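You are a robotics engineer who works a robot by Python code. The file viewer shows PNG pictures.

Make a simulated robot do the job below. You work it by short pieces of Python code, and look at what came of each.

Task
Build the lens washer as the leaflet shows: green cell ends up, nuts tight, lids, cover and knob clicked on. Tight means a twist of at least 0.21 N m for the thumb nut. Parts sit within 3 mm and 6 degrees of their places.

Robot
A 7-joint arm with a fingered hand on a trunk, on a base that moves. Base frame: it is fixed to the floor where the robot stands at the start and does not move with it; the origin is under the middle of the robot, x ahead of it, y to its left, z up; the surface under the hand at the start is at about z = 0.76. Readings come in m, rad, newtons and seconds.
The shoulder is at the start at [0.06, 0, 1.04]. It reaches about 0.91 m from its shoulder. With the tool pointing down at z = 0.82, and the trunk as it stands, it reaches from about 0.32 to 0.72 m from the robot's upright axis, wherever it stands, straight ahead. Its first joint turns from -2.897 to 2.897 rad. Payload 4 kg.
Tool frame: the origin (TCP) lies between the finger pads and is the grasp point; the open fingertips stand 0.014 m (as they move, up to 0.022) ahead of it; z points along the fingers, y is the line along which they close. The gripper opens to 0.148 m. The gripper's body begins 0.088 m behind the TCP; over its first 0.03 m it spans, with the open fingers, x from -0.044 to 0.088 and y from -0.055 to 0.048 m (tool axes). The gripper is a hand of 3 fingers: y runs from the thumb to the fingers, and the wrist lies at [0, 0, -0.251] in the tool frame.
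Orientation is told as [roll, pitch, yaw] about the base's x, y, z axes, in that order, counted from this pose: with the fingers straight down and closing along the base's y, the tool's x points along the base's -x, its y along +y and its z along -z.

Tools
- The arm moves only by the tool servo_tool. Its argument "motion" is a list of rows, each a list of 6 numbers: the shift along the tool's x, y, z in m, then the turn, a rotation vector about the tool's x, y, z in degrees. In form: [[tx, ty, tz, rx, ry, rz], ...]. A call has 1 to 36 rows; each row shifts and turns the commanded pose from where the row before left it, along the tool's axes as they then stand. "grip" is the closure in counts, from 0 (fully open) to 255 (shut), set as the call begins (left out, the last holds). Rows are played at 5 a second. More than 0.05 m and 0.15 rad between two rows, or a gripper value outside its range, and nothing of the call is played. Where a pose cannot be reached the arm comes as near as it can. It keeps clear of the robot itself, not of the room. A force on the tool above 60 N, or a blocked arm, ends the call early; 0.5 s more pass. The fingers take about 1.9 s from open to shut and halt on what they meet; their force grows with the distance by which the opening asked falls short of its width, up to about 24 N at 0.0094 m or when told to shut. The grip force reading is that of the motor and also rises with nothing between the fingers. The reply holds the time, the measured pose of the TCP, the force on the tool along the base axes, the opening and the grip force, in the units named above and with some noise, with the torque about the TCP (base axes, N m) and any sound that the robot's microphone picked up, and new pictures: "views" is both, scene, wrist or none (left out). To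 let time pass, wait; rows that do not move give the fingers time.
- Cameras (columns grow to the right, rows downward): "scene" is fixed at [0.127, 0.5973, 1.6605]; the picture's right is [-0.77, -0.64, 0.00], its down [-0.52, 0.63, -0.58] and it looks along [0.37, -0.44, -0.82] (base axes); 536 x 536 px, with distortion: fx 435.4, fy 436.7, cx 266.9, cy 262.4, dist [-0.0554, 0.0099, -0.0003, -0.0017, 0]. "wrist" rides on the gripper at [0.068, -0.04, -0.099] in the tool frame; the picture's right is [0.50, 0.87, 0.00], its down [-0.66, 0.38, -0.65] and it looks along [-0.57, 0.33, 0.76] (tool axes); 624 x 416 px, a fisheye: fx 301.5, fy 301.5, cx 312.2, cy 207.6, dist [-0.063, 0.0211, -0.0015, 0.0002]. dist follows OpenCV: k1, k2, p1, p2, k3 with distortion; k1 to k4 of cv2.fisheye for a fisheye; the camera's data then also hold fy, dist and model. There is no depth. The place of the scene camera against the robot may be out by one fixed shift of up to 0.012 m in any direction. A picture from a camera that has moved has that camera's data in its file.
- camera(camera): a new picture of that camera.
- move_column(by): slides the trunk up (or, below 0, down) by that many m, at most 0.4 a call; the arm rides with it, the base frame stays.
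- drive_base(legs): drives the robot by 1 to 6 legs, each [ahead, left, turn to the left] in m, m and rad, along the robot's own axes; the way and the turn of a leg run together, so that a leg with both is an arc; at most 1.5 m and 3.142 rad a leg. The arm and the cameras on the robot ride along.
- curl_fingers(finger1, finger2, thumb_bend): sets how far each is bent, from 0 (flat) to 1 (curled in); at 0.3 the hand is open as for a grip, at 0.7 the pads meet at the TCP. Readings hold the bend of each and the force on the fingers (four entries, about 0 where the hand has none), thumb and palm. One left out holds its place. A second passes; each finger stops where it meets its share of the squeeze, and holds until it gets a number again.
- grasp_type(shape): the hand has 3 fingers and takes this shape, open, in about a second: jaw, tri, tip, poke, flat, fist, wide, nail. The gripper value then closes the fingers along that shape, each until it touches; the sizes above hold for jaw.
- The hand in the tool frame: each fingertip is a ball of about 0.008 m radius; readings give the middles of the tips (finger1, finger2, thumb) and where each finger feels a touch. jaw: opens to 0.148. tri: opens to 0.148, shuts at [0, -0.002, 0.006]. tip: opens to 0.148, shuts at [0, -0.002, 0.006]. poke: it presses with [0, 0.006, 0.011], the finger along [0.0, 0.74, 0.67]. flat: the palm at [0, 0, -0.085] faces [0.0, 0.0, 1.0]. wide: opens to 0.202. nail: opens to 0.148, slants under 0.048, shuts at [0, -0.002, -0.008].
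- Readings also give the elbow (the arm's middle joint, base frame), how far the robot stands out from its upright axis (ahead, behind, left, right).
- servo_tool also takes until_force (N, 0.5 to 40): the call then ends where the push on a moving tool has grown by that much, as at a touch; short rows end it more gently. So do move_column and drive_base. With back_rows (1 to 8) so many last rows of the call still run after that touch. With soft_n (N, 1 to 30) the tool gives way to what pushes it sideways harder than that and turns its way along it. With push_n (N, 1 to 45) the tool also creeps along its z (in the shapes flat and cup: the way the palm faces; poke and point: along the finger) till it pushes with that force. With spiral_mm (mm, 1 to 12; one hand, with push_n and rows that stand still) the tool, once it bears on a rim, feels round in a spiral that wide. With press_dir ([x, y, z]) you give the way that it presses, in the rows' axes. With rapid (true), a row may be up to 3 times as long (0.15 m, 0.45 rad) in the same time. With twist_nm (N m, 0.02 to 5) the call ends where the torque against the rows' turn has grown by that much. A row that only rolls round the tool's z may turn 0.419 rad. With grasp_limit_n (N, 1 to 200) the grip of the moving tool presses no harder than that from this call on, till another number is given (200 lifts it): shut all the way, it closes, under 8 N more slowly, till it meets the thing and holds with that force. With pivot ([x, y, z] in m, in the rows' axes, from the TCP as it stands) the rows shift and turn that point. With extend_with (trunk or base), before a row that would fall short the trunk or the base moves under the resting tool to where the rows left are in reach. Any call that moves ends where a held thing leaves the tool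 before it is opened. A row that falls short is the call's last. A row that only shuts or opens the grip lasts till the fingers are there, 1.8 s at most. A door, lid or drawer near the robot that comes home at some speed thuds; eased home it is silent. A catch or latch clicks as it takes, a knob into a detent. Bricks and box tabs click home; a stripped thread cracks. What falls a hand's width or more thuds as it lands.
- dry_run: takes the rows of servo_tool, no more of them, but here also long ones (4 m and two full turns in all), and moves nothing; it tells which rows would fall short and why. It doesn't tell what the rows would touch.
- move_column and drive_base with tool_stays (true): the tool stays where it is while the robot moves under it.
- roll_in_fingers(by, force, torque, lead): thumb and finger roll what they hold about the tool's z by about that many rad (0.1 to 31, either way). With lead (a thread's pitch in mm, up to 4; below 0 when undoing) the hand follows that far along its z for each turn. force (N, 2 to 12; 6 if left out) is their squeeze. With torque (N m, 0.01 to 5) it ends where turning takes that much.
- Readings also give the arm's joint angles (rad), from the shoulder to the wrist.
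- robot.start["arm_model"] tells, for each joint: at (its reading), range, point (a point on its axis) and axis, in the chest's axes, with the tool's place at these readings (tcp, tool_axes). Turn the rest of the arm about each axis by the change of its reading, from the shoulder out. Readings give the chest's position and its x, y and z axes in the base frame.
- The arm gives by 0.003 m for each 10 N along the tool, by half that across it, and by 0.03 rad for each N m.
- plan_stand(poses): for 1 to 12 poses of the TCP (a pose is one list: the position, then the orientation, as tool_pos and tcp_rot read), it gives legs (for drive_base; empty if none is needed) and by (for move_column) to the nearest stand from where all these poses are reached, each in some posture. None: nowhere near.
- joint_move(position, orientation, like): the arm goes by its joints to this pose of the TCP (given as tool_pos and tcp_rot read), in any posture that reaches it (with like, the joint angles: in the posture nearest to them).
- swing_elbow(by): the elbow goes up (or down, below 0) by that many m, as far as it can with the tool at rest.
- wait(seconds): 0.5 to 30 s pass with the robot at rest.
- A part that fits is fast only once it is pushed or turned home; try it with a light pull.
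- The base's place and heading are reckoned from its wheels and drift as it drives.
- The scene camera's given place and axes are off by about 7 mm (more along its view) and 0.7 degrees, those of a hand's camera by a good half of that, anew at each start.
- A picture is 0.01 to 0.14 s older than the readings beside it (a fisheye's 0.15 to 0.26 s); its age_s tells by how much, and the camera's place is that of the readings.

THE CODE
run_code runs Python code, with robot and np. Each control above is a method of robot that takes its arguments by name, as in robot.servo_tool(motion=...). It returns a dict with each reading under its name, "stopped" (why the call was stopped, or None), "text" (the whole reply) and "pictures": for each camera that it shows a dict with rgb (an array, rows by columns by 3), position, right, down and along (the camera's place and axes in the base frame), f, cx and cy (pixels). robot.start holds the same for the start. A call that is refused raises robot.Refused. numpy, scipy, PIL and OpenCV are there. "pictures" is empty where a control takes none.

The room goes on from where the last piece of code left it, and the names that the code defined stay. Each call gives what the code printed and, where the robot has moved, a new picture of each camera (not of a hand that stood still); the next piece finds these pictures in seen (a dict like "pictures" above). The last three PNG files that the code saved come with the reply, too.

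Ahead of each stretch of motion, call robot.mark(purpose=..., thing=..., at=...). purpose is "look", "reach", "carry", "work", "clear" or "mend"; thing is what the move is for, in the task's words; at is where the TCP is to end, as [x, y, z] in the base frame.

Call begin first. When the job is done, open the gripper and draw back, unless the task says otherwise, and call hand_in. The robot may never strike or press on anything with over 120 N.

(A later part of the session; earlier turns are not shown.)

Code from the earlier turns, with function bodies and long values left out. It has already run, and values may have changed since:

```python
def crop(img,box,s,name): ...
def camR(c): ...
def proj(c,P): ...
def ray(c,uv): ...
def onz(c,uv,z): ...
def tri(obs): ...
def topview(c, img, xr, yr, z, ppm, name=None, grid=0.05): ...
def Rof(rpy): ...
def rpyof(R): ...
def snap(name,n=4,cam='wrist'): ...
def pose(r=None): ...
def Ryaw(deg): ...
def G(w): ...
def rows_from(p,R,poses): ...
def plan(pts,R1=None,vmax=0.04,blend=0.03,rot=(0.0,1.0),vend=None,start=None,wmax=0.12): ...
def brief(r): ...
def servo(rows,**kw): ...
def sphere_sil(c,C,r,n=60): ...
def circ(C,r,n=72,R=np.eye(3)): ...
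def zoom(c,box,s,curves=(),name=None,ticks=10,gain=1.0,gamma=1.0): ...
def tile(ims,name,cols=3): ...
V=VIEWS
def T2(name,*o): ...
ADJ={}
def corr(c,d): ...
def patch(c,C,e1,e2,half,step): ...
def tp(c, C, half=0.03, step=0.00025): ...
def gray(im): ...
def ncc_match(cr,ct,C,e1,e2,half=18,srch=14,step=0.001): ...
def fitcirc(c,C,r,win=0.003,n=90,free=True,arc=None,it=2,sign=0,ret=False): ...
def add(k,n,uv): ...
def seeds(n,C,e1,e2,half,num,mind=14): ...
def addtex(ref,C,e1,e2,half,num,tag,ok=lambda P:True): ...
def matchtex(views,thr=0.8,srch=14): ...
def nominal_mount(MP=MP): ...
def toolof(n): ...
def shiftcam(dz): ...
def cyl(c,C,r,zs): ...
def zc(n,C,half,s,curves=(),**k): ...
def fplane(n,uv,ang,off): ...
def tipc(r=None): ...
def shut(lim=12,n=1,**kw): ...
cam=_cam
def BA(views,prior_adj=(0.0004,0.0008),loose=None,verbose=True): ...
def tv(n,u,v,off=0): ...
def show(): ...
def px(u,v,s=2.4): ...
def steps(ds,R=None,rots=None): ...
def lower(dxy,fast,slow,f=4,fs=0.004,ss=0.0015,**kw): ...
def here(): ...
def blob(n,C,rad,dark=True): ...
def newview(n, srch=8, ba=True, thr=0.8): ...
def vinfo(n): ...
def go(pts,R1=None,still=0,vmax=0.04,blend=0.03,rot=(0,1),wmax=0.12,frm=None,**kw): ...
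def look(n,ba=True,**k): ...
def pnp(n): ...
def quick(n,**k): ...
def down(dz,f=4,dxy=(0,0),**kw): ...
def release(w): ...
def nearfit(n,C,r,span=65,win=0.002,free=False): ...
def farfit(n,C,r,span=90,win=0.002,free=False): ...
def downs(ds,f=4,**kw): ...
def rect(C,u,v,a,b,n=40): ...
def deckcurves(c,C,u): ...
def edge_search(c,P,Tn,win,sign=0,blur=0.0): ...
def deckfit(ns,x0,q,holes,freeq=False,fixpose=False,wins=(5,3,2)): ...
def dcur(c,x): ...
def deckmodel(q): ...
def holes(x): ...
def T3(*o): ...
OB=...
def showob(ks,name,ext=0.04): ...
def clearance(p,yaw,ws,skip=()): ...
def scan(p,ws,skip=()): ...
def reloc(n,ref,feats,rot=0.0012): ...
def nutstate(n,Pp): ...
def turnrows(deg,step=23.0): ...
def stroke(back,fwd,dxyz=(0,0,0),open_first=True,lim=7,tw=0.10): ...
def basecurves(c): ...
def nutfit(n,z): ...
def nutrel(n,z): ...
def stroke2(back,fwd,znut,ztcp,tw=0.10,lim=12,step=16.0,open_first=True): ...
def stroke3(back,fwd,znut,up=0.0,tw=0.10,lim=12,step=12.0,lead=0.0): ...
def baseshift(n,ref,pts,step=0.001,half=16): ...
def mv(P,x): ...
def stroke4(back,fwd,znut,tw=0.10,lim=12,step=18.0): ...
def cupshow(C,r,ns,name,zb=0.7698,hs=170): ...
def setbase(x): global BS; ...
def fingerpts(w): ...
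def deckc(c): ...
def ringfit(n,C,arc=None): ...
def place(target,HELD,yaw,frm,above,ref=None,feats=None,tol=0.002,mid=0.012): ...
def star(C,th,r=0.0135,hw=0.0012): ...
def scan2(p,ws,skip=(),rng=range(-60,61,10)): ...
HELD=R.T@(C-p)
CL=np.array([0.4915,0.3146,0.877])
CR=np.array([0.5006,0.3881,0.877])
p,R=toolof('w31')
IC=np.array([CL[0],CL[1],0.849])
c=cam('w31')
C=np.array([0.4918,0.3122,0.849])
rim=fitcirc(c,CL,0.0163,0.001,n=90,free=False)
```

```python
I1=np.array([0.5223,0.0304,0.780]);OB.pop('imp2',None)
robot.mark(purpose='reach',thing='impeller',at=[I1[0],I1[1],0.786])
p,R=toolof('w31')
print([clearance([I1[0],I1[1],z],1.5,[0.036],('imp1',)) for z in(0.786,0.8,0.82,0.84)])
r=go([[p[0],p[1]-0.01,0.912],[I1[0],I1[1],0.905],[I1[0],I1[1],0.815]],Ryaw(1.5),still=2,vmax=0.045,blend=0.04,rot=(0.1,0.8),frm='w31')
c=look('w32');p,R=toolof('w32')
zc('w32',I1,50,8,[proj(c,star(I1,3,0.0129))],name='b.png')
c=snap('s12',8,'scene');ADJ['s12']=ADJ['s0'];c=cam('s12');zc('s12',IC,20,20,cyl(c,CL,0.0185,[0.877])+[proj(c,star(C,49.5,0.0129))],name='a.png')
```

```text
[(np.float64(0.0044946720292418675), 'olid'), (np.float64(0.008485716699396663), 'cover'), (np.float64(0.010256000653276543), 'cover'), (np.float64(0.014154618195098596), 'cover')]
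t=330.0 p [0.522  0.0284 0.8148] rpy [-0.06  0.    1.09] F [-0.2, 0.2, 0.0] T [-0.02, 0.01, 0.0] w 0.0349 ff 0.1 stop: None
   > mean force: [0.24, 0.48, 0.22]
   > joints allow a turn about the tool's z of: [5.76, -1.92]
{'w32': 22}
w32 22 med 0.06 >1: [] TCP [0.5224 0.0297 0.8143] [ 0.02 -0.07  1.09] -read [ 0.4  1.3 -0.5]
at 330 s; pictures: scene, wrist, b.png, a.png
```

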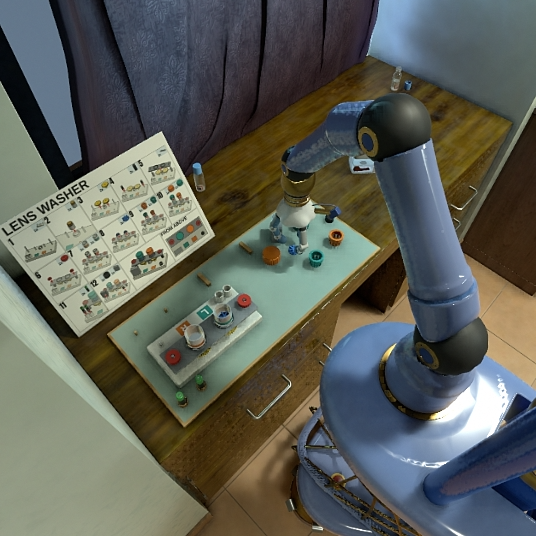

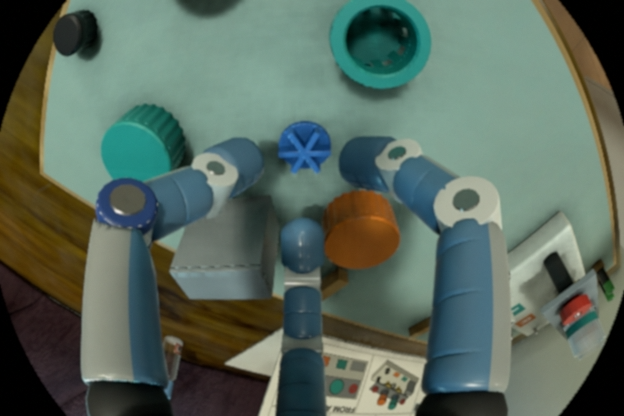

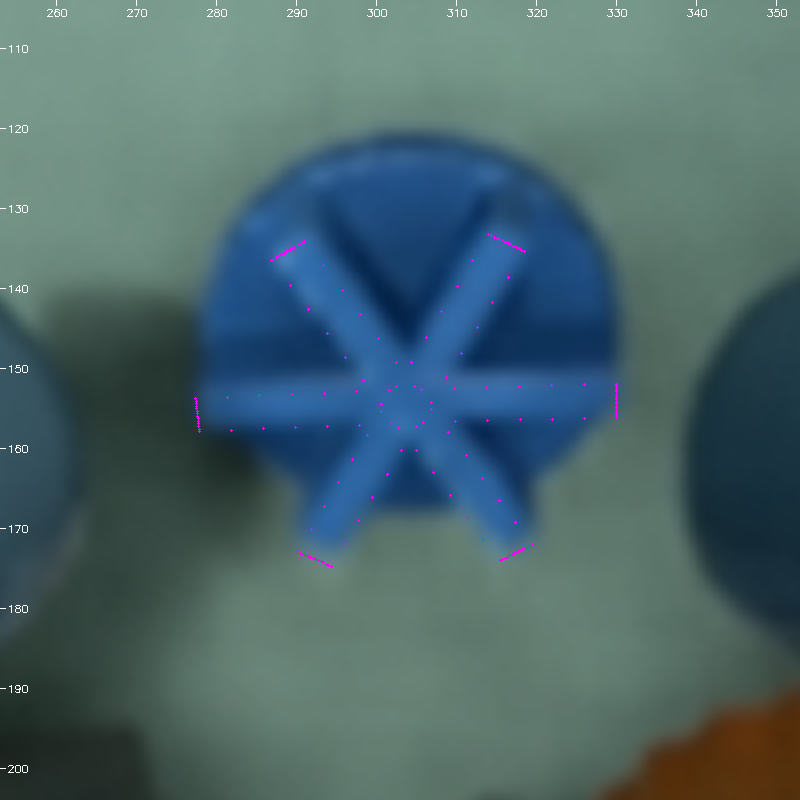

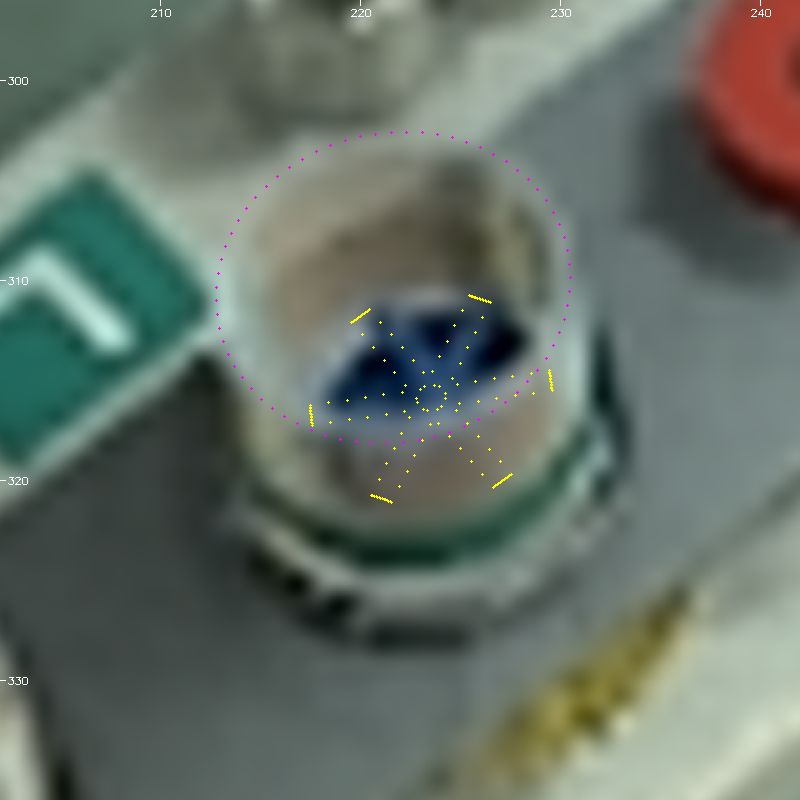

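```python
r=servo(steps([[-0.0002,0.0005,-0.007],[0,0,-0.010],[0,0,-0.008],[0,0,-0.0032]],R)+[[0]*6]*2)
c=quick('q');p,R=toolof('q');print((p-I1)*1000)
if abs(p-I1)[:2].max()<0.0025 and 0.7848<p[2]<0.7875:
    r=shut(3,n=2)
c=quick('q');p,R=toolof('q');zc('q',I1,70,6,name='b.png')
```

```text
t=331.3 p [0.5205 0.0282 0.7873] rpy [-0.06  0.    1.09] F [-0.2, 0.6, -0.3] T [0.01, 0.02, -0.03] w 0.0349 ff 0.0 stop: None
   > mean force: [-0.19, 0.52, -0.32]
   > joints allow a turn about the tool's z of: [5.76, -1.92]
{'q': 13}
q 13 med 0.14 >1: [] TCP [0.5217 0.0294 0.7872] [-0.03 -0.15  1.18] -read [ 1.2  1.2 -0.1]
[-0.645  -0.9767  7.2049]
t=332.7 p [0.5204 0.0282 0.7876] rpy [-0.06  0.    1.09] F [0.1, 0.0, -0.5] T [0.0, 0.01, 0.0] w 0.0139 ff 3.1 stop: None
   > mean force: [0.06, -0.04, 0.26]
   > touch: [[0.0123, 0.0053, 0.0082], [-0.0125, 0.0037, 0.0073], [-0.0016, -0.0111, 0.0074]]
   > joints allow a turn about the tool's z of: [5.76, -1.92]
[[0.0152, 0.0093, 0.0058], [-0.014, 0.0095, 0.0056], [0.0001, -0.0141, 0.0062]] [2.1, 2.8, 0.0, 0.0, 3.9, 0.0] (array([0.0006, 0.0022, 0.0059]), np.float64(0.01628749775794195))
{'q': 13}
q 13 med 0.12 >1: [] TCP [0.5217 0.0294 0.7876] [-0.03 -0.16  1.17] -read [1.3 1.2 0. ]
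at 333 s; pictures: scene, wrist, b.png
```

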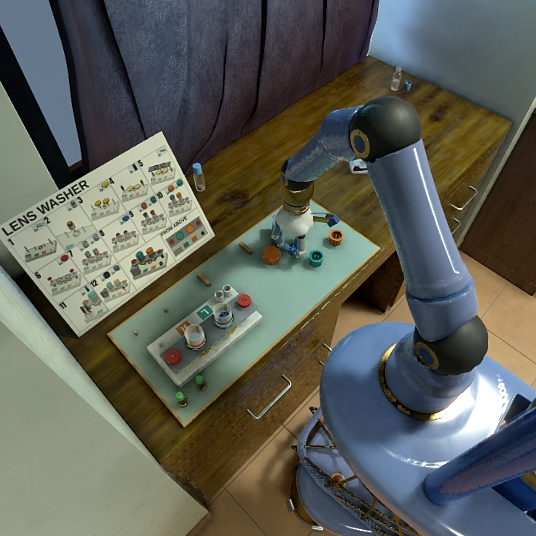

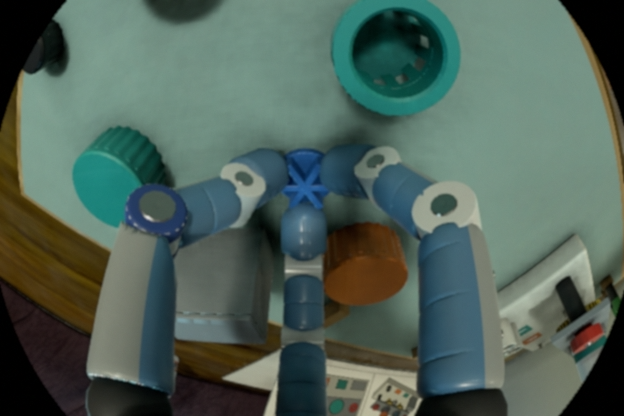

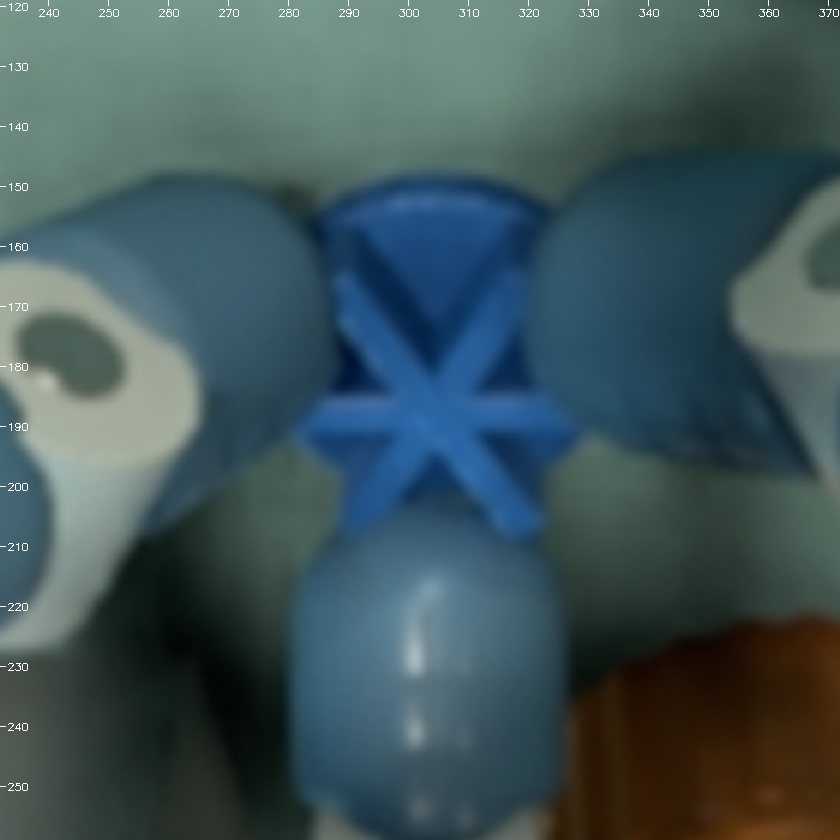

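```python
C=onz(cam('q'),[(304.3,188)],0.780)[0];HELD=R.T@(C-p);print(C,HELD)
V['g2']=V['q'];ADJ['g2']=ADJ['q'].copy()
T=CR+[0,0,0.018]-Ryaw(-11.5)@HELD
robot.mark(purpose='carry',thing='impeller',at=[T[0],T[1],0.894])
r=servo(steps([[0,0,0.004],[0,0,0.008],[0,0,0.006]],R)+[[0]*6]*2);print(r['fingertips'],r['finger forces'])
c=quick('q');p,R=toolof('q')
tile([zoom(cam(n),(260,135,350,225),8) for n in('g2','q')],'b.png',2)
```

```text
[0.5213 0.0309 0.78  ] [0.0004 0.0015 0.0076]
t=333.9 p [0.5209 0.0309 0.8013] rpy [-0.06  0.    1.09] F [0.4, 0.4, -1.0] T [0.03, 0.0, 0.02] w 0.0021 ff 0.1 stop: stopped in row 4: the held thing left the tool; the commanded pose is now the measured one
   > joints allow a turn about the tool's z of: [5.76, -1.92]
   > stopped in row 4: the held thing left the tool; the commanded pose is now the measured one
[[0.0107, 0.0057, 0.0057], [-0.0086, 0.005, 0.0061], [-0.0003, -0.0083, 0.0061]] [0.0, 0.0, 0.0, 0.0, 0.1, 0.0]
{'q': 16}
q 16 med 0.08 >1: [] TCP [0.5219 0.0315 0.8017] [-0.11 -0.1   1.1 ] -read [1.  0.6 0.4]
at 334 s; pictures: scene, wrist, b.png
```

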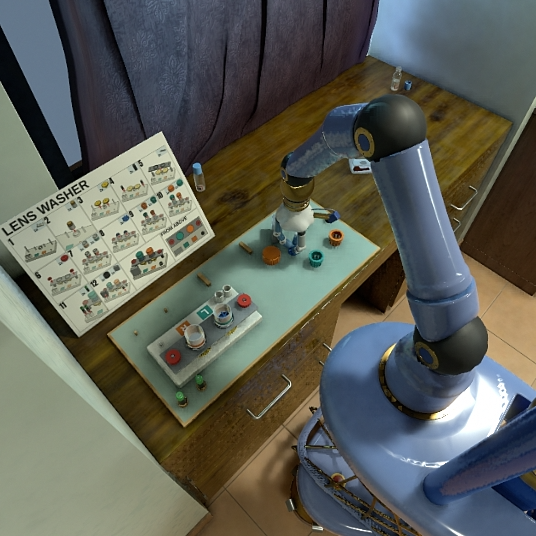

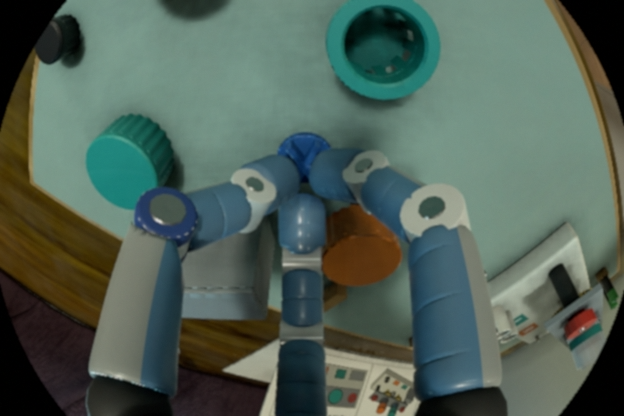

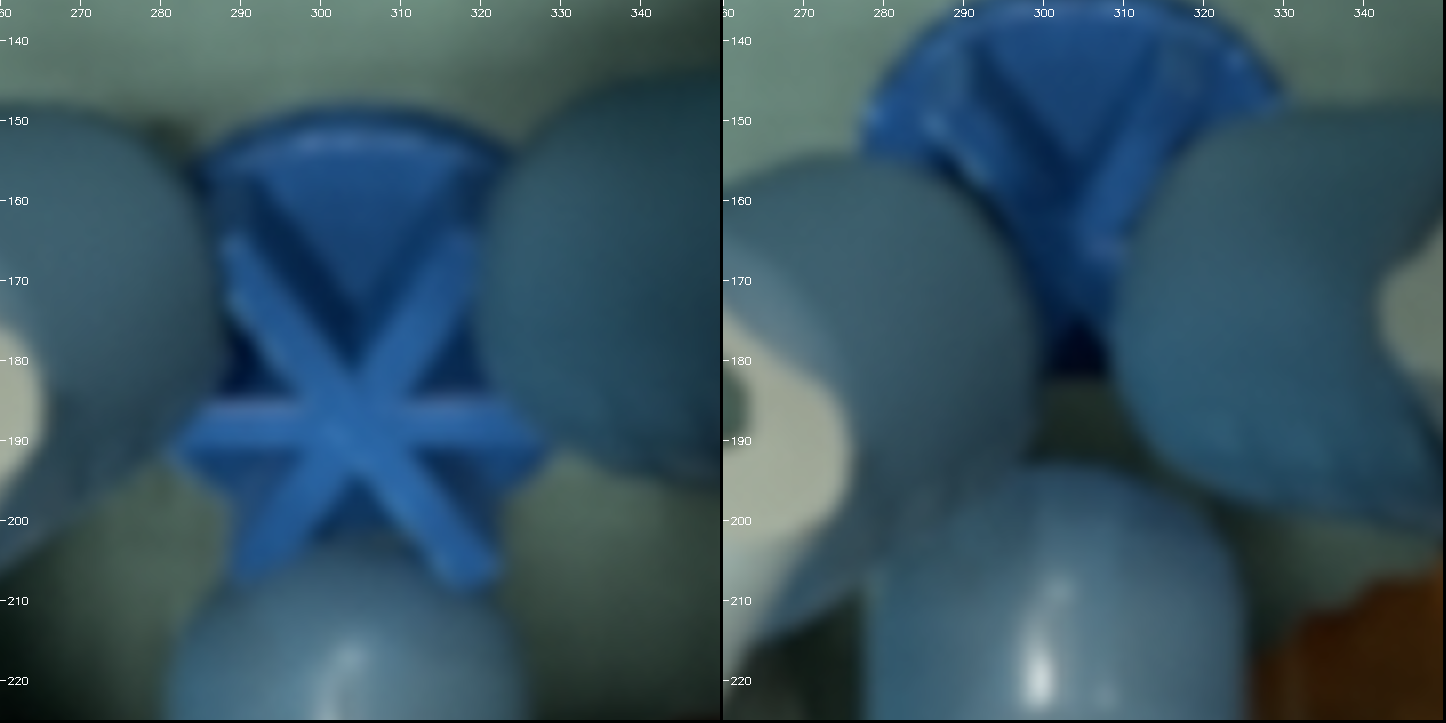

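```python
c=cam('q');Cn=nearfit('q',np.array([0.5216,0.0308,0.7705]),0.013,span=60,win=0.002);print(Cn)
I1=np.array([Cn[0][0],Cn[0][1],0.78])
robot.mark(purpose='mend',thing='impeller',at=[I1[0],I1[1],0.7853])
e=I1-p;print(e)
r=servo(steps([[e[0]*0.7,e[1]*0.7,-0.001],[0,0,-0.004],[0,0,-0.006],[0,0,-0.004],[0,0,-0.0018]],R)+[[0]*6]*2,grip=G(0.036),until_force=2.5)
c=quick('q');p,R=toolof('q');print((p-I1)*1000)
zc('q',I1,70,6,[proj(c,star(I1,3,0.0129))],name='b.png')
```

```text
(array([0.5202, 0.0319, 0.7705]), 0.013, np.float64(1.0))
[-0.0016  0.0005 -0.0217]
t=335.5 p [0.5187 0.0309 0.7851] rpy [-0.06  0.06  1.09] F [0.0, 0.1, 0.0] T [-0.02, 0.04, 0.01] w 0.0345 ff 0.0 stop: None
   > mean force: [0.1, 0.21, 0.32]
   > joints allow a turn about the tool's z of: [5.76, -1.92]
{'q': 11}
q 11 med 0.09 >1: [] TCP [0.5202 0.0314 0.7845] [ 0.02 -0.02  1.07] -read [ 1.5  0.5 -0.6]
[-0.0574 -0.5402  4.5105]
at 336 s; pictures: scene, wrist, b.png
```

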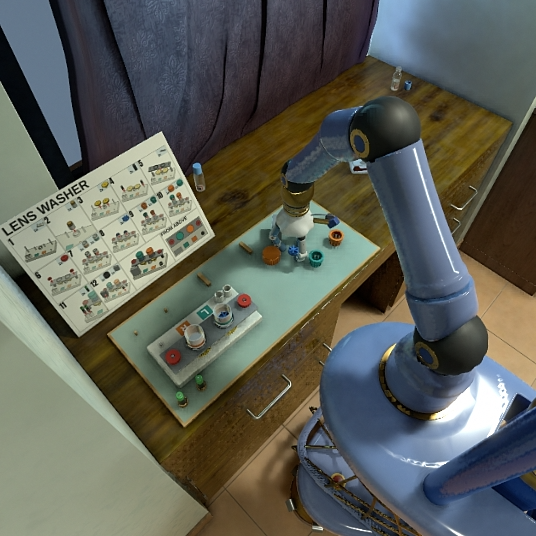

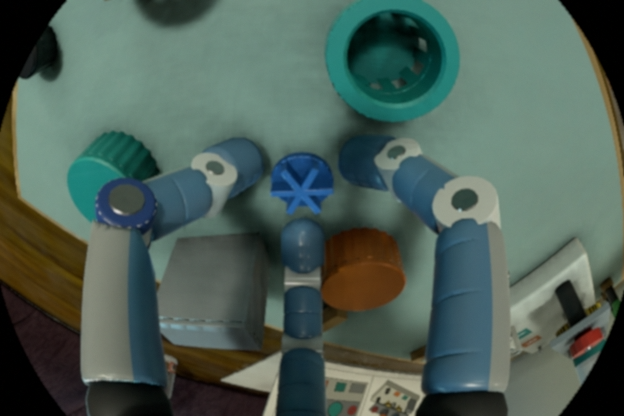

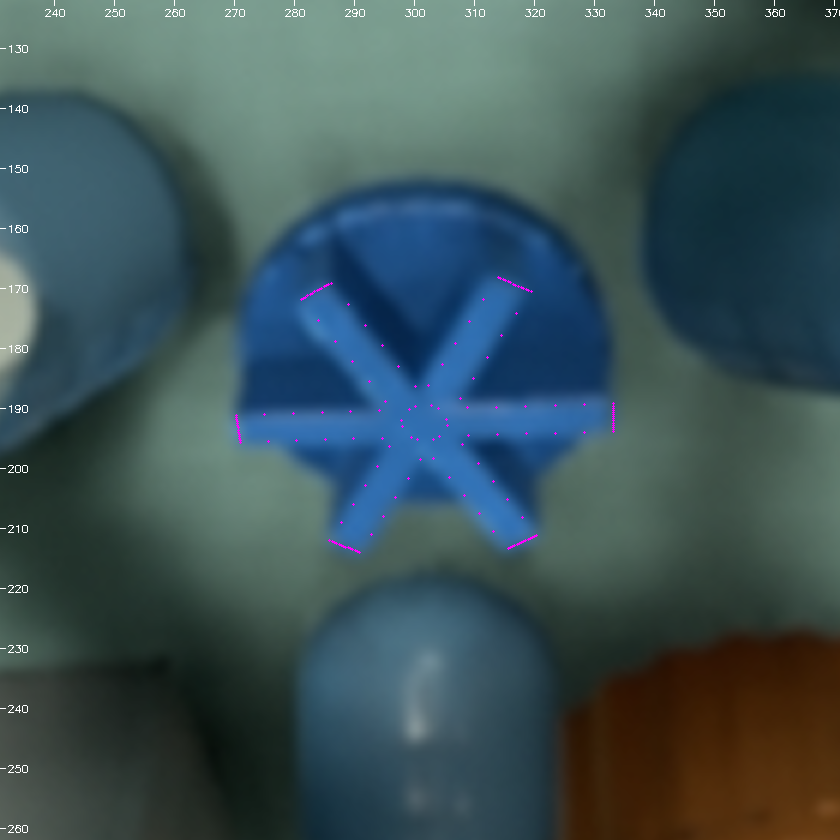

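```python
r=shut(5,n=2)
c=quick('q');p,R=toolof('q');print(p)
V['g2']=V['q'];ADJ['g2']=ADJ['q'].copy()
tile([zoom(cam(n),(260,135,350,225),8) for n in('g1','g2')],'b.png',2)
```

```text
t=337.6 p [0.5187 0.031  0.7855] rpy [-0.06  0.    1.09] F [0.2, 0.6, 3.5] T [0.02, 0.0, 0.0] w 0.0181 ff 5.0 stop: None
   > mean force: [0.08, 0.37, 0.8]
   > touch: [[0.0112, 0.0062, 0.0096], [-0.0108, 0.0062, 0.008], [-0.0002, -0.0123, 0.0075]]
   > joints allow a turn about the tool's z of: [5.76, -1.92]
[[0.014, 0.009, 0.0042], [-0.0143, 0.0084, 0.0042], [-0.0008, -0.0164, 0.0057]] [6.2, 5.7, 0.1, 0.1, 4.9, 0.1] (array([0.    , 0.0001, 0.0047]), np.float64(0.016548082174837875))
{'q': 12}
q 12 med 0.11 >1: ['L88'] TCP [0.5202 0.0314 0.785 ] [ 0.04 -0.04  1.07] -read [ 1.5  0.4 -0.5]
[0.5202 0.0314 0.785 ]
at 338 s; pictures: scene, wrist, b.png
```

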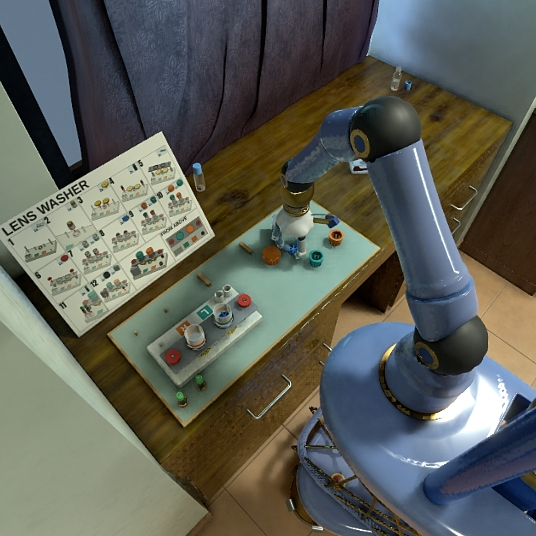

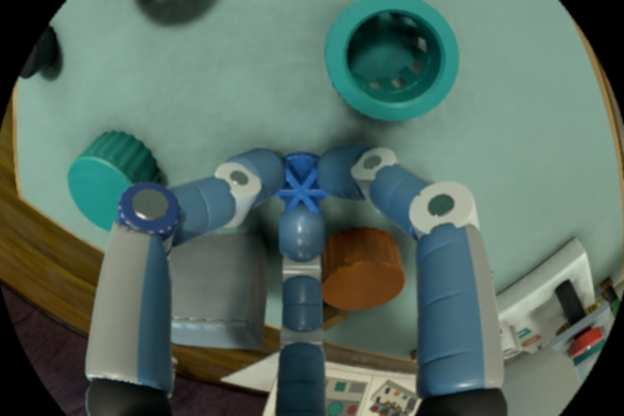

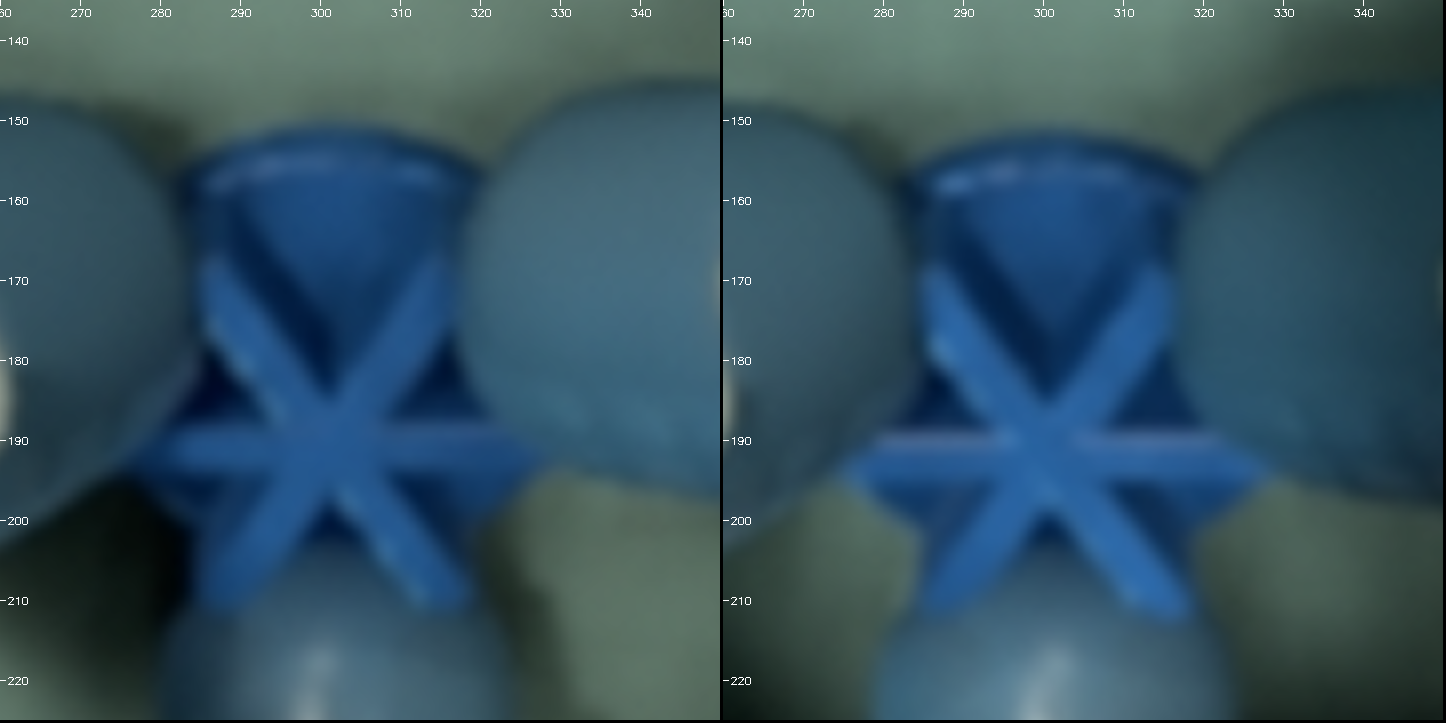

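```python
C=onz(cam('q'),[(301.0,191.5)],0.780)[0];HELD=R.T@(C-p);print(C,HELD)
T=CR+[0,0.001,0.020]-Ryaw(5)@HELD;print(T)
robot.mark(purpose='carry',thing='impeller',at=[T[0],T[1],0.894])
r=go([[p[0],p[1],0.90],[0.505,0.28,0.925],[T[0],T[1],0.925],T],Ryaw(5),still=2,vmax=0.045,blend=0.05,rot=(0.2,0.9),frm='q')
c=look('w33');p,R=toolof('w33');print(p+R@HELD-CR,r['fingertips'])
zc('w33',CR,70,7,[proj(c,star(p+R@HELD,5,0.0129))]+cyl(c,CR,0.0185,[0.877])+cyl(c,CR,0.0163,[0.877]),name='b.png')
C1=np.array([0.4918,0.3122,0.849])
zc('w33',IC,55,9,[proj(c,star(C1,49.5,0.0129))]+cyl(c,CL,0.0185,[0.877])+cyl(c,CL,0.0163,[0.877]),name='a.png')
```

```text
[0.5203 0.0317 0.78  ] [-0.0001  0.0002  0.005 ]
[0.5005 0.3889 0.902 ]
t=341.4 p [0.501  0.3881 0.8985] rpy [ 0.11 -0.06  4.93] F [-0.5, 1.2, 0.5] T [-0.01, 0.03, 0.0] w 0.0173 ff 5.2 stop: None
   > mean force: [0.14, 0.29, -0.37]
   > touch: [[0.0113, 0.0036, 0.0063], [-0.0108, 0.0046, 0.0069], [0.0, -0.0126, 0.0064]]
   > joints allow a turn about the tool's z of: [5.061, -2.618]
{'w33': 101}
w33 101 med 0.05 >1: [] TCP [0.5    0.3884 0.8999] [ 0.14 -0.09  4.85] -read [-1.   0.3  1.4]
[-0.0005  0.0005  0.0179] [[0.0137, 0.0064, 0.0053], [-0.0143, 0.0069, 0.0053], [-0.0008, -0.0164, 0.0057]]
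at 341 s; pictures: scene, wrist, b.png, a.png
```

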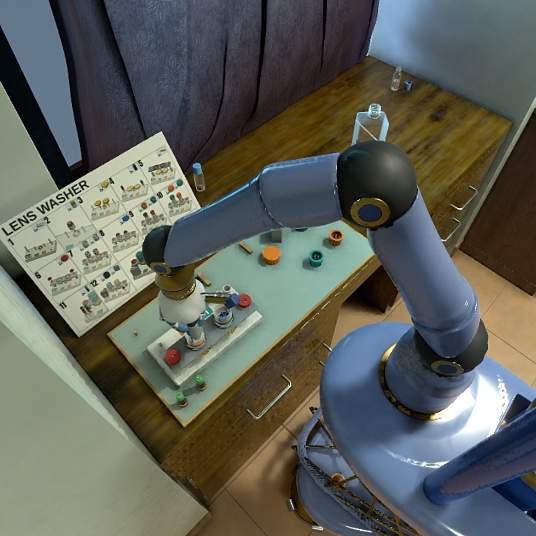

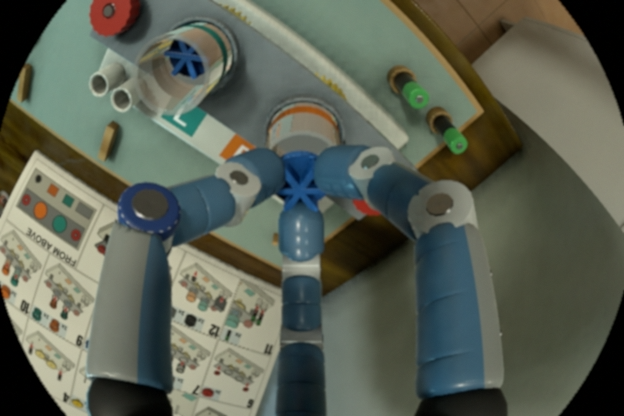

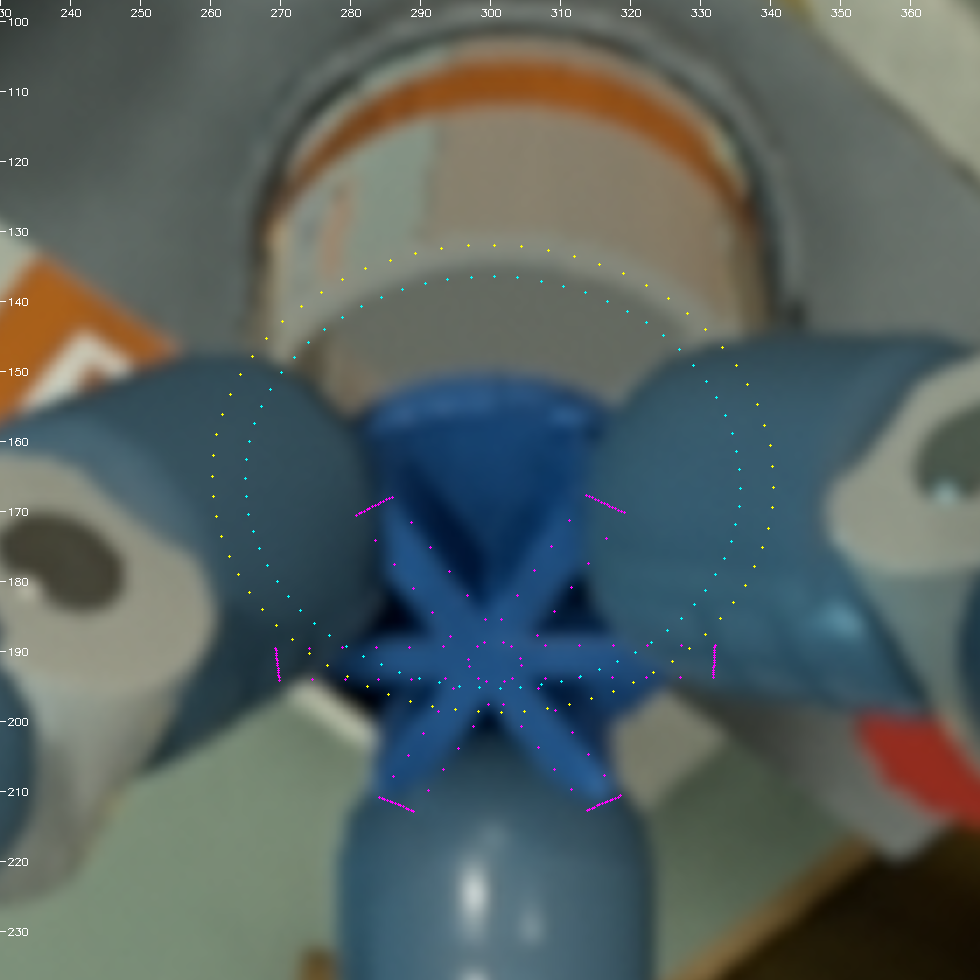

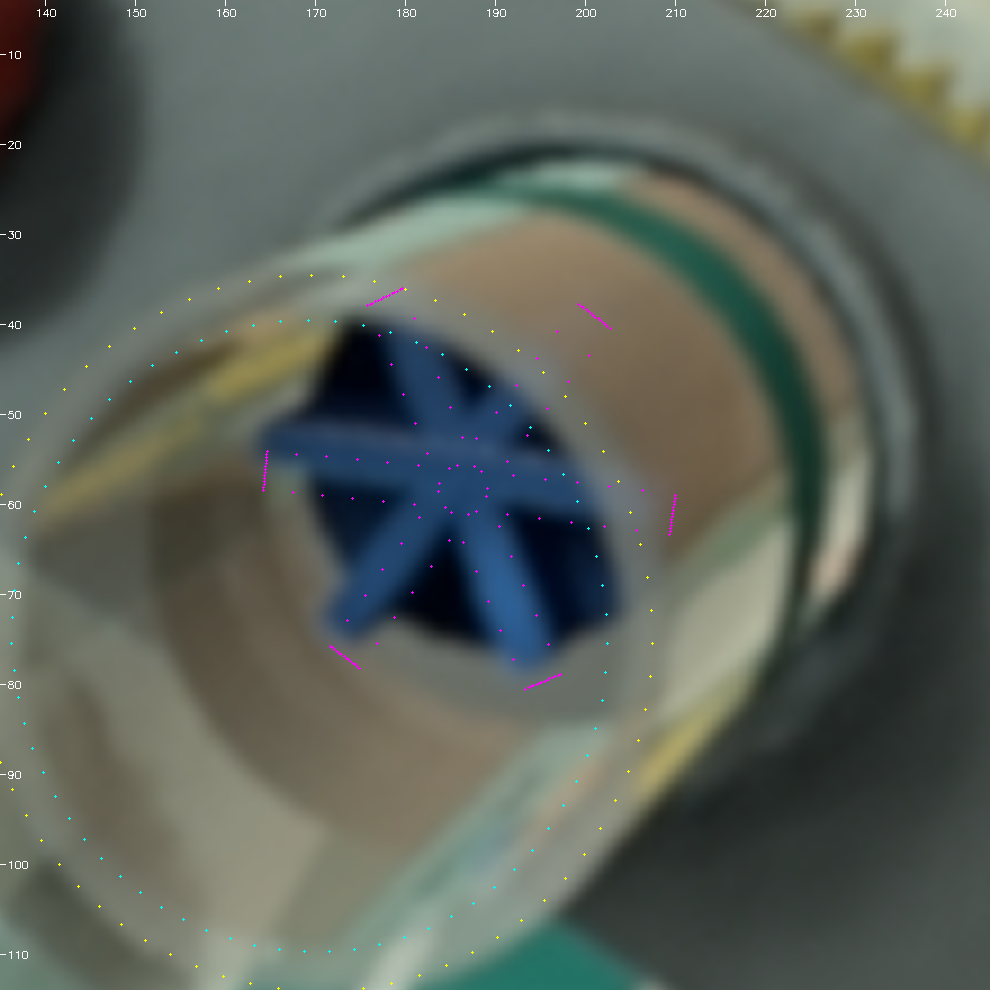

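```python
print(T3(('w33',(185.5,56.0)),('w31',(297.2,141.0))))
print(T3(('w33',(193.8,77.3)),('w31',(308.6,159.4))),T3(('w33',(172.5,73.8)),('w31',(285.6,158.9))))
for z in(0.8475,0.849,0.8505): print(onz(c,[(185.5,56)],z)[0])
for n in('w33','w31'):
  for z in (0.876,0.877,0.878):
    print(n,z,fitcirc(cam(n),[CL[0],CL[1],z],0.0163,0.001,n=90,free=True),fitcirc(cam(n),[CL[0],CL[1],z],0.0187,0.001,n=90,free=True))
print('ring',ringfit('w33',CL,arc=(60,250)))
print('CR',nearfit('w33',CR,0.0163,span=50,win=0.001),nearfit('w33',CR,0.0185,span=50,win=0.001),ringfit('w33',CR,arc=(130,300)))
```

```text
(array([0.4897, 0.312 , 0.8524]), np.float64(0.3))
(array([0.4985, 0.321 , 0.852 ]), np.float64(0.7)) (array([0.502 , 0.3094, 0.8521]), np.float64(0.6))
[0.4914 0.3108 0.8475]
[0.4909 0.3112 0.849 ]
[0.4903 0.3115 0.8505]
w33 0.876 (array([0.4915, 0.3147, 0.876 ]), np.float64(0.016507835390683907), np.float64(0.8111111111111111)) (array([0.4918, 0.3147, 0.876 ]), np.float64(0.019176662600208123), np.float64(0.7666666666666667))
w33 0.877 (array([0.491, 0.315, 0.877]), np.float64(0.016347612303201364), np.float64(0.7888888888888889)) (array([0.4913, 0.3149, 0.877 ]), np.float64(0.019015875050880617), np.float64(0.7777777777777778))
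w33 0.878 (array([0.4905, 0.3153, 0.878 ]), np.float64(0.016225491321418997), np.float64(0.7555555555555555)) (array([0.4909, 0.3152, 0.878 ]), np.float64(0.018844952085955158), np.float64(0.7555555555555555))
w31 0.876 (array([0.4924, 0.3153, 0.876 ]), np.float64(0.01652210792655472), np.float64(0.5555555555555556)) (array([0.4925, 0.3159, 0.876 ]), np.float64(0.0185670460854405), np.float64(0.5333333333333333))
w31 0.877 (array([0.4917, 0.3151, 0.877 ]), np.float64(0.016446363390542146), np.float64(0.4888888888888889)) (array([0.492 , 0.3154, 0.877 ]), np.float64(0.018665574670180412), np.float64(0.43333333333333335))
w31 0.878 (array([0.4911, 0.3149, 0.878 ]), np.float64(0.0162913473893143), np.float64(0.5111111111111111)) (array([0.4913, 0.3152, 0.878 ]), np.float64(0.0183921175569894), np.float64(0.5111111111111111))
ring [(array([0.4916, 0.3148, 0.843 ]), np.float64(0.022946191965306888), np.float64(0.9166666666666666)), (array([0.4927, 0.3141, 0.843 ]), np.float64(0.019036055521749865), np.float64(0.6333333333333333))]
CR (array([0.4993, 0.3883, 0.877 ]), 0.0163, np.float64(0.9)) (array([0.5012, 0.3896, 0.877 ]), 0.0185, np.float64(0.9)) [(array([0.5005, 0.3889, 0.843 ]), np.float64(0.022705449048839383), np.float64(0.95)), (array([0.5   , 0.3868, 0.843 ]), np.float64(0.019016526493459956), np.float64(0.48333333333333334))]
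at 341 s; pictures: none, as the robot has not moved
```

```python
CL=np.array([0.4910,0.3151,0.8775]);CR=np.array([0.5000,0.3882,0.8775])
r=servo(steps([[0.0002,0.001,-0.002],[0,0,-0.002],[0,0,-0.0015]],R)+[[0]*6]*2)
c=quick('q');p,R=toolof('q');print((p+R@HELD-CR)*1000,r['fingertips'])
zc('q',CR,70,7,[proj(c,star(p+R@HELD,5,0.0129))]+cyl(c,CR,0.0187,[CR[2],0.843])+cyl(c,CR,0.0163,[CR[2]]),name='b.png')
```

```text
t=342.5 p [0.5011 0.3886 0.895 ] rpy [ 0.11 -0.11  4.93] F [0.2, -0.1, -0.3] T [0.02, 0.01, 0.0] w 0.0173 ff 5.1 stop: None
   > mean force: [-0.17, -0.08, -0.25]
   > touch: [[0.0118, 0.004, 0.0058], [-0.0108, 0.0051, 0.0071], [0.0002, -0.0134, 0.0066]]
   > joints allow a turn about the tool's z of: [5.061, -2.618]
{'q': 97}
q 97 med 0.05 >1: [] TCP [0.5001 0.3902 0.8956] [ 0.21 -0.04  4.85] -read [-1.   1.6  0.6]
[ 0.1814  2.2612 13.0725] [[0.0137, 0.0064, 0.0053], [-0.0143, 0.0069, 0.0053], [-0.0008, -0.0164, 0.0057]]
at 343 s; pictures: scene, wrist, b.png
```

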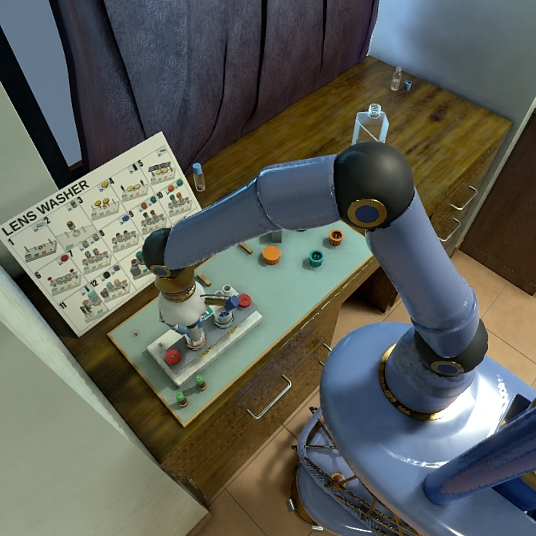

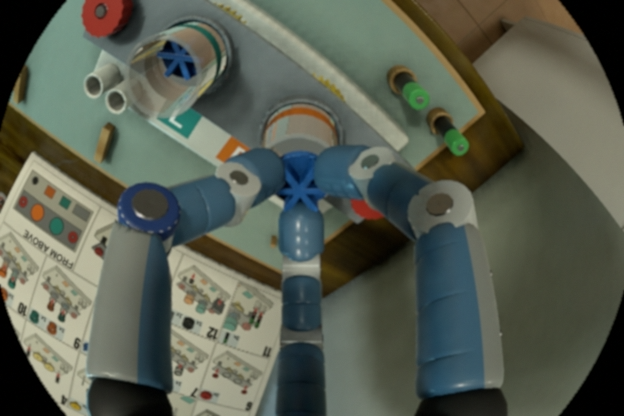

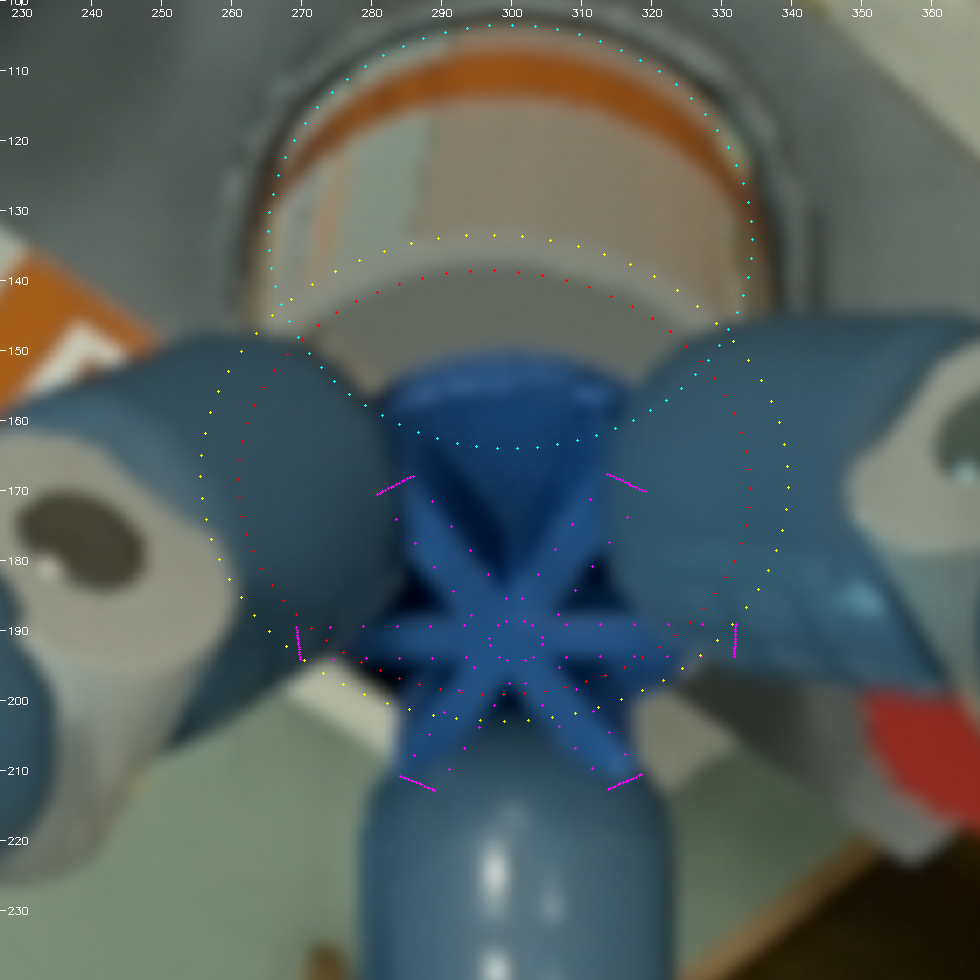

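```python
r=servo(steps([[0,-0.0002,-0.002]],R)+[[0]*6]*2)
c=quick('q');p,R=toolof('q');e=(p+R@HELD-CR)+R@np.array([0,-0.0004,0]);print(e*1000)
if np.linalg.norm(e[:2])<0.0023:
    robot.mark(purpose='clear',thing='impeller',at=[float(x) for x in p])
    r=servo([[0]*6]*2,grip=G(0.036))
    c=look('w34');p,R=toolof('w34')
    IR=np.array([CR[0],CR[1],0.8518])
    zc('w34',IR,60,8,[proj(c,star(IR,5,0.0129))]+cyl(c,CR,0.0187,[CR[2]])+cyl(c,CR,0.0163,[CR[2]]),name='b.png')
```

```text
t=343.4 p [0.4996 0.3895 0.8932] rpy [ 0.11 -0.11  4.93] F [0.9, 0.4, 0.0] T [0.03, -0.03, 0.0] w 0.0173 ff 5.4 stop: None
   > mean force: [0.37, 0.27, -0.07]
   > touch: [[0.0107, 0.0044, 0.0068], [-0.0108, 0.0052, 0.0071], [-0.0002, -0.0132, 0.0071]]
   > joints allow a turn about the tool's z of: [5.061, -2.618]
{'q': 85}
q 85 med 0.05 >1: [] TCP [0.5002 0.3894 0.8932] [ 0.18 -0.08  4.82] -read [ 0.6 -0.1 -0. ]
[ 0.346   1.0594 10.6696]
t=345.0 p [0.4996 0.3895 0.8932] rpy [ 0.11 -0.11  4.93] F [0.0, -0.4, -0.1] T [0.0, 0.01, 0.01] w 0.0359 ff 0.0 stop: None
   > mean force: [-0.1, -0.04, 0.05]
   > joints allow a turn about the tool's z of: [5.061, -2.618]
{'w34': 95}
w34 95 med 0.05 >1: [] TCP [0.4998 0.3898 0.8935] [ 0.18 -0.09  4.84] -read [0.2 0.3 0.3]
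at 345 s; pictures: scene, wrist, b.png
```

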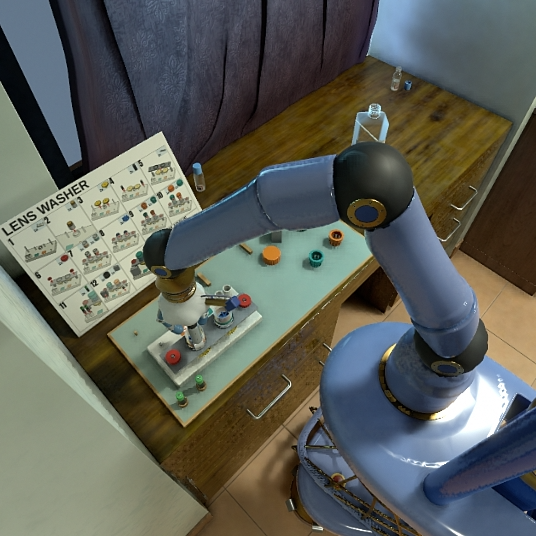

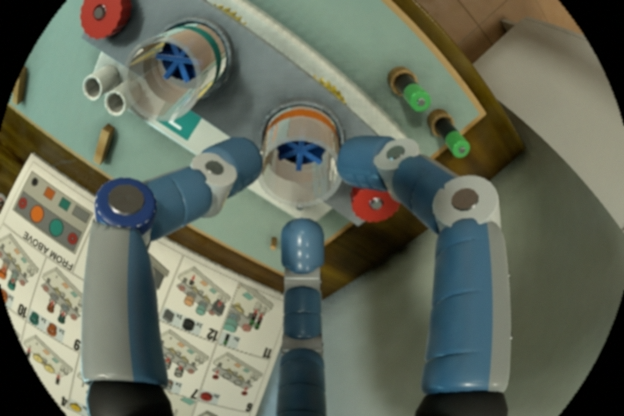

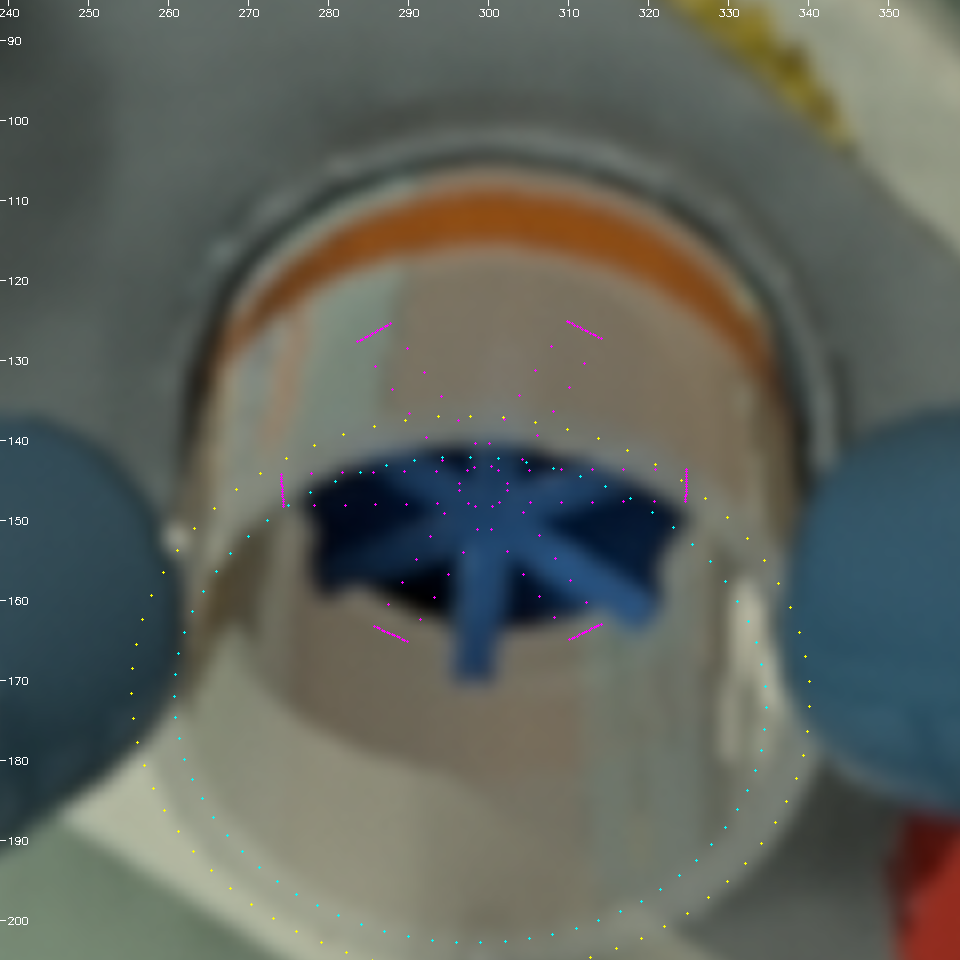

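```python
c=cam('w34')
for z in(0.877,0.878):
    print('R',z,fitcirc(c,[CR[0],CR[1],z],0.0163,0.0012,n=90,free=True),fitcirc(c,[CR[0],CR[1],z],0.0188,0.0012,n=90,free=True))
    print('L',z,fitcirc(c,[CL[0],CL[1],z],0.0163,0.0012,n=90,free=True),fitcirc(c,[CL[0],CL[1],z],0.0188,0.0012,n=90,free=True))
for z in(0.850,0.851,0.852): print(z,onz(c,[(300.2,149.7)],z)[0], np.linalg.norm(onz(c,[(298.2,170.3),(320.5,162),(278.5,158.5)],z)-onz(c,[(300.2,149.7)],z),axis=1))
print(ringfit('w34',CR,arc=(130,300)))
ims=[zc('w34',IR,50,8,gain=1.5),zc('w34',IC,50,8,gain=1.5)]
tile(ims,'b.png',2)
c=snap('s13',8,'scene');ADJ['s13']=ADJ['s0']
```

```text
R 0.877 (array([0.4994, 0.3885, 0.877 ]), np.float64(0.016470958994825598), np.float64(0.8333333333333334)) (array([0.5008, 0.3891, 0.877 ]), np.float64(0.018049090306683974), np.float64(0.7))
L 0.877 (array([0.4913, 0.3151, 0.877 ]), np.float64(0.016397499630838485), np.float64(0.7555555555555555)) (array([0.4915, 0.315 , 0.877 ]), np.float64(0.019013827848179135), np.float64(0.6888888888888889))
R 0.878 (array([0.4988, 0.3881, 0.878 ]), np.float64(0.016310524108268776), np.float64(0.7888888888888889)) (array([0.5002, 0.389 , 0.878 ]), np.float64(0.01778200990634316), np.float64(0.5888888888888889))
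L 0.878 (array([0.4907, 0.3154, 0.878 ]), np.float64(0.016267817059318238), np.float64(0.7333333333333333)) (array([0.491 , 0.3153, 0.878 ]), np.float64(0.01883648076108142), np.float64(0.7))
0.85 [0.5026 0.3904 0.85  ] [0.0131 0.0132 0.0128]
0.851 [0.5021 0.3901 0.851 ] [0.013  0.0131 0.0127]
0.852 [0.5016 0.3898 0.852 ] [0.0129 0.013  0.0126]
[(array([0.5008, 0.3892, 0.843 ]), np.float64(0.022825140809045134), np.float64(0.8166666666666667)), (array([0.5006, 0.3892, 0.843 ]), np.float64(0.021095578025159784), np.float64(1.0))]
at 345 s; pictures: b.png
```

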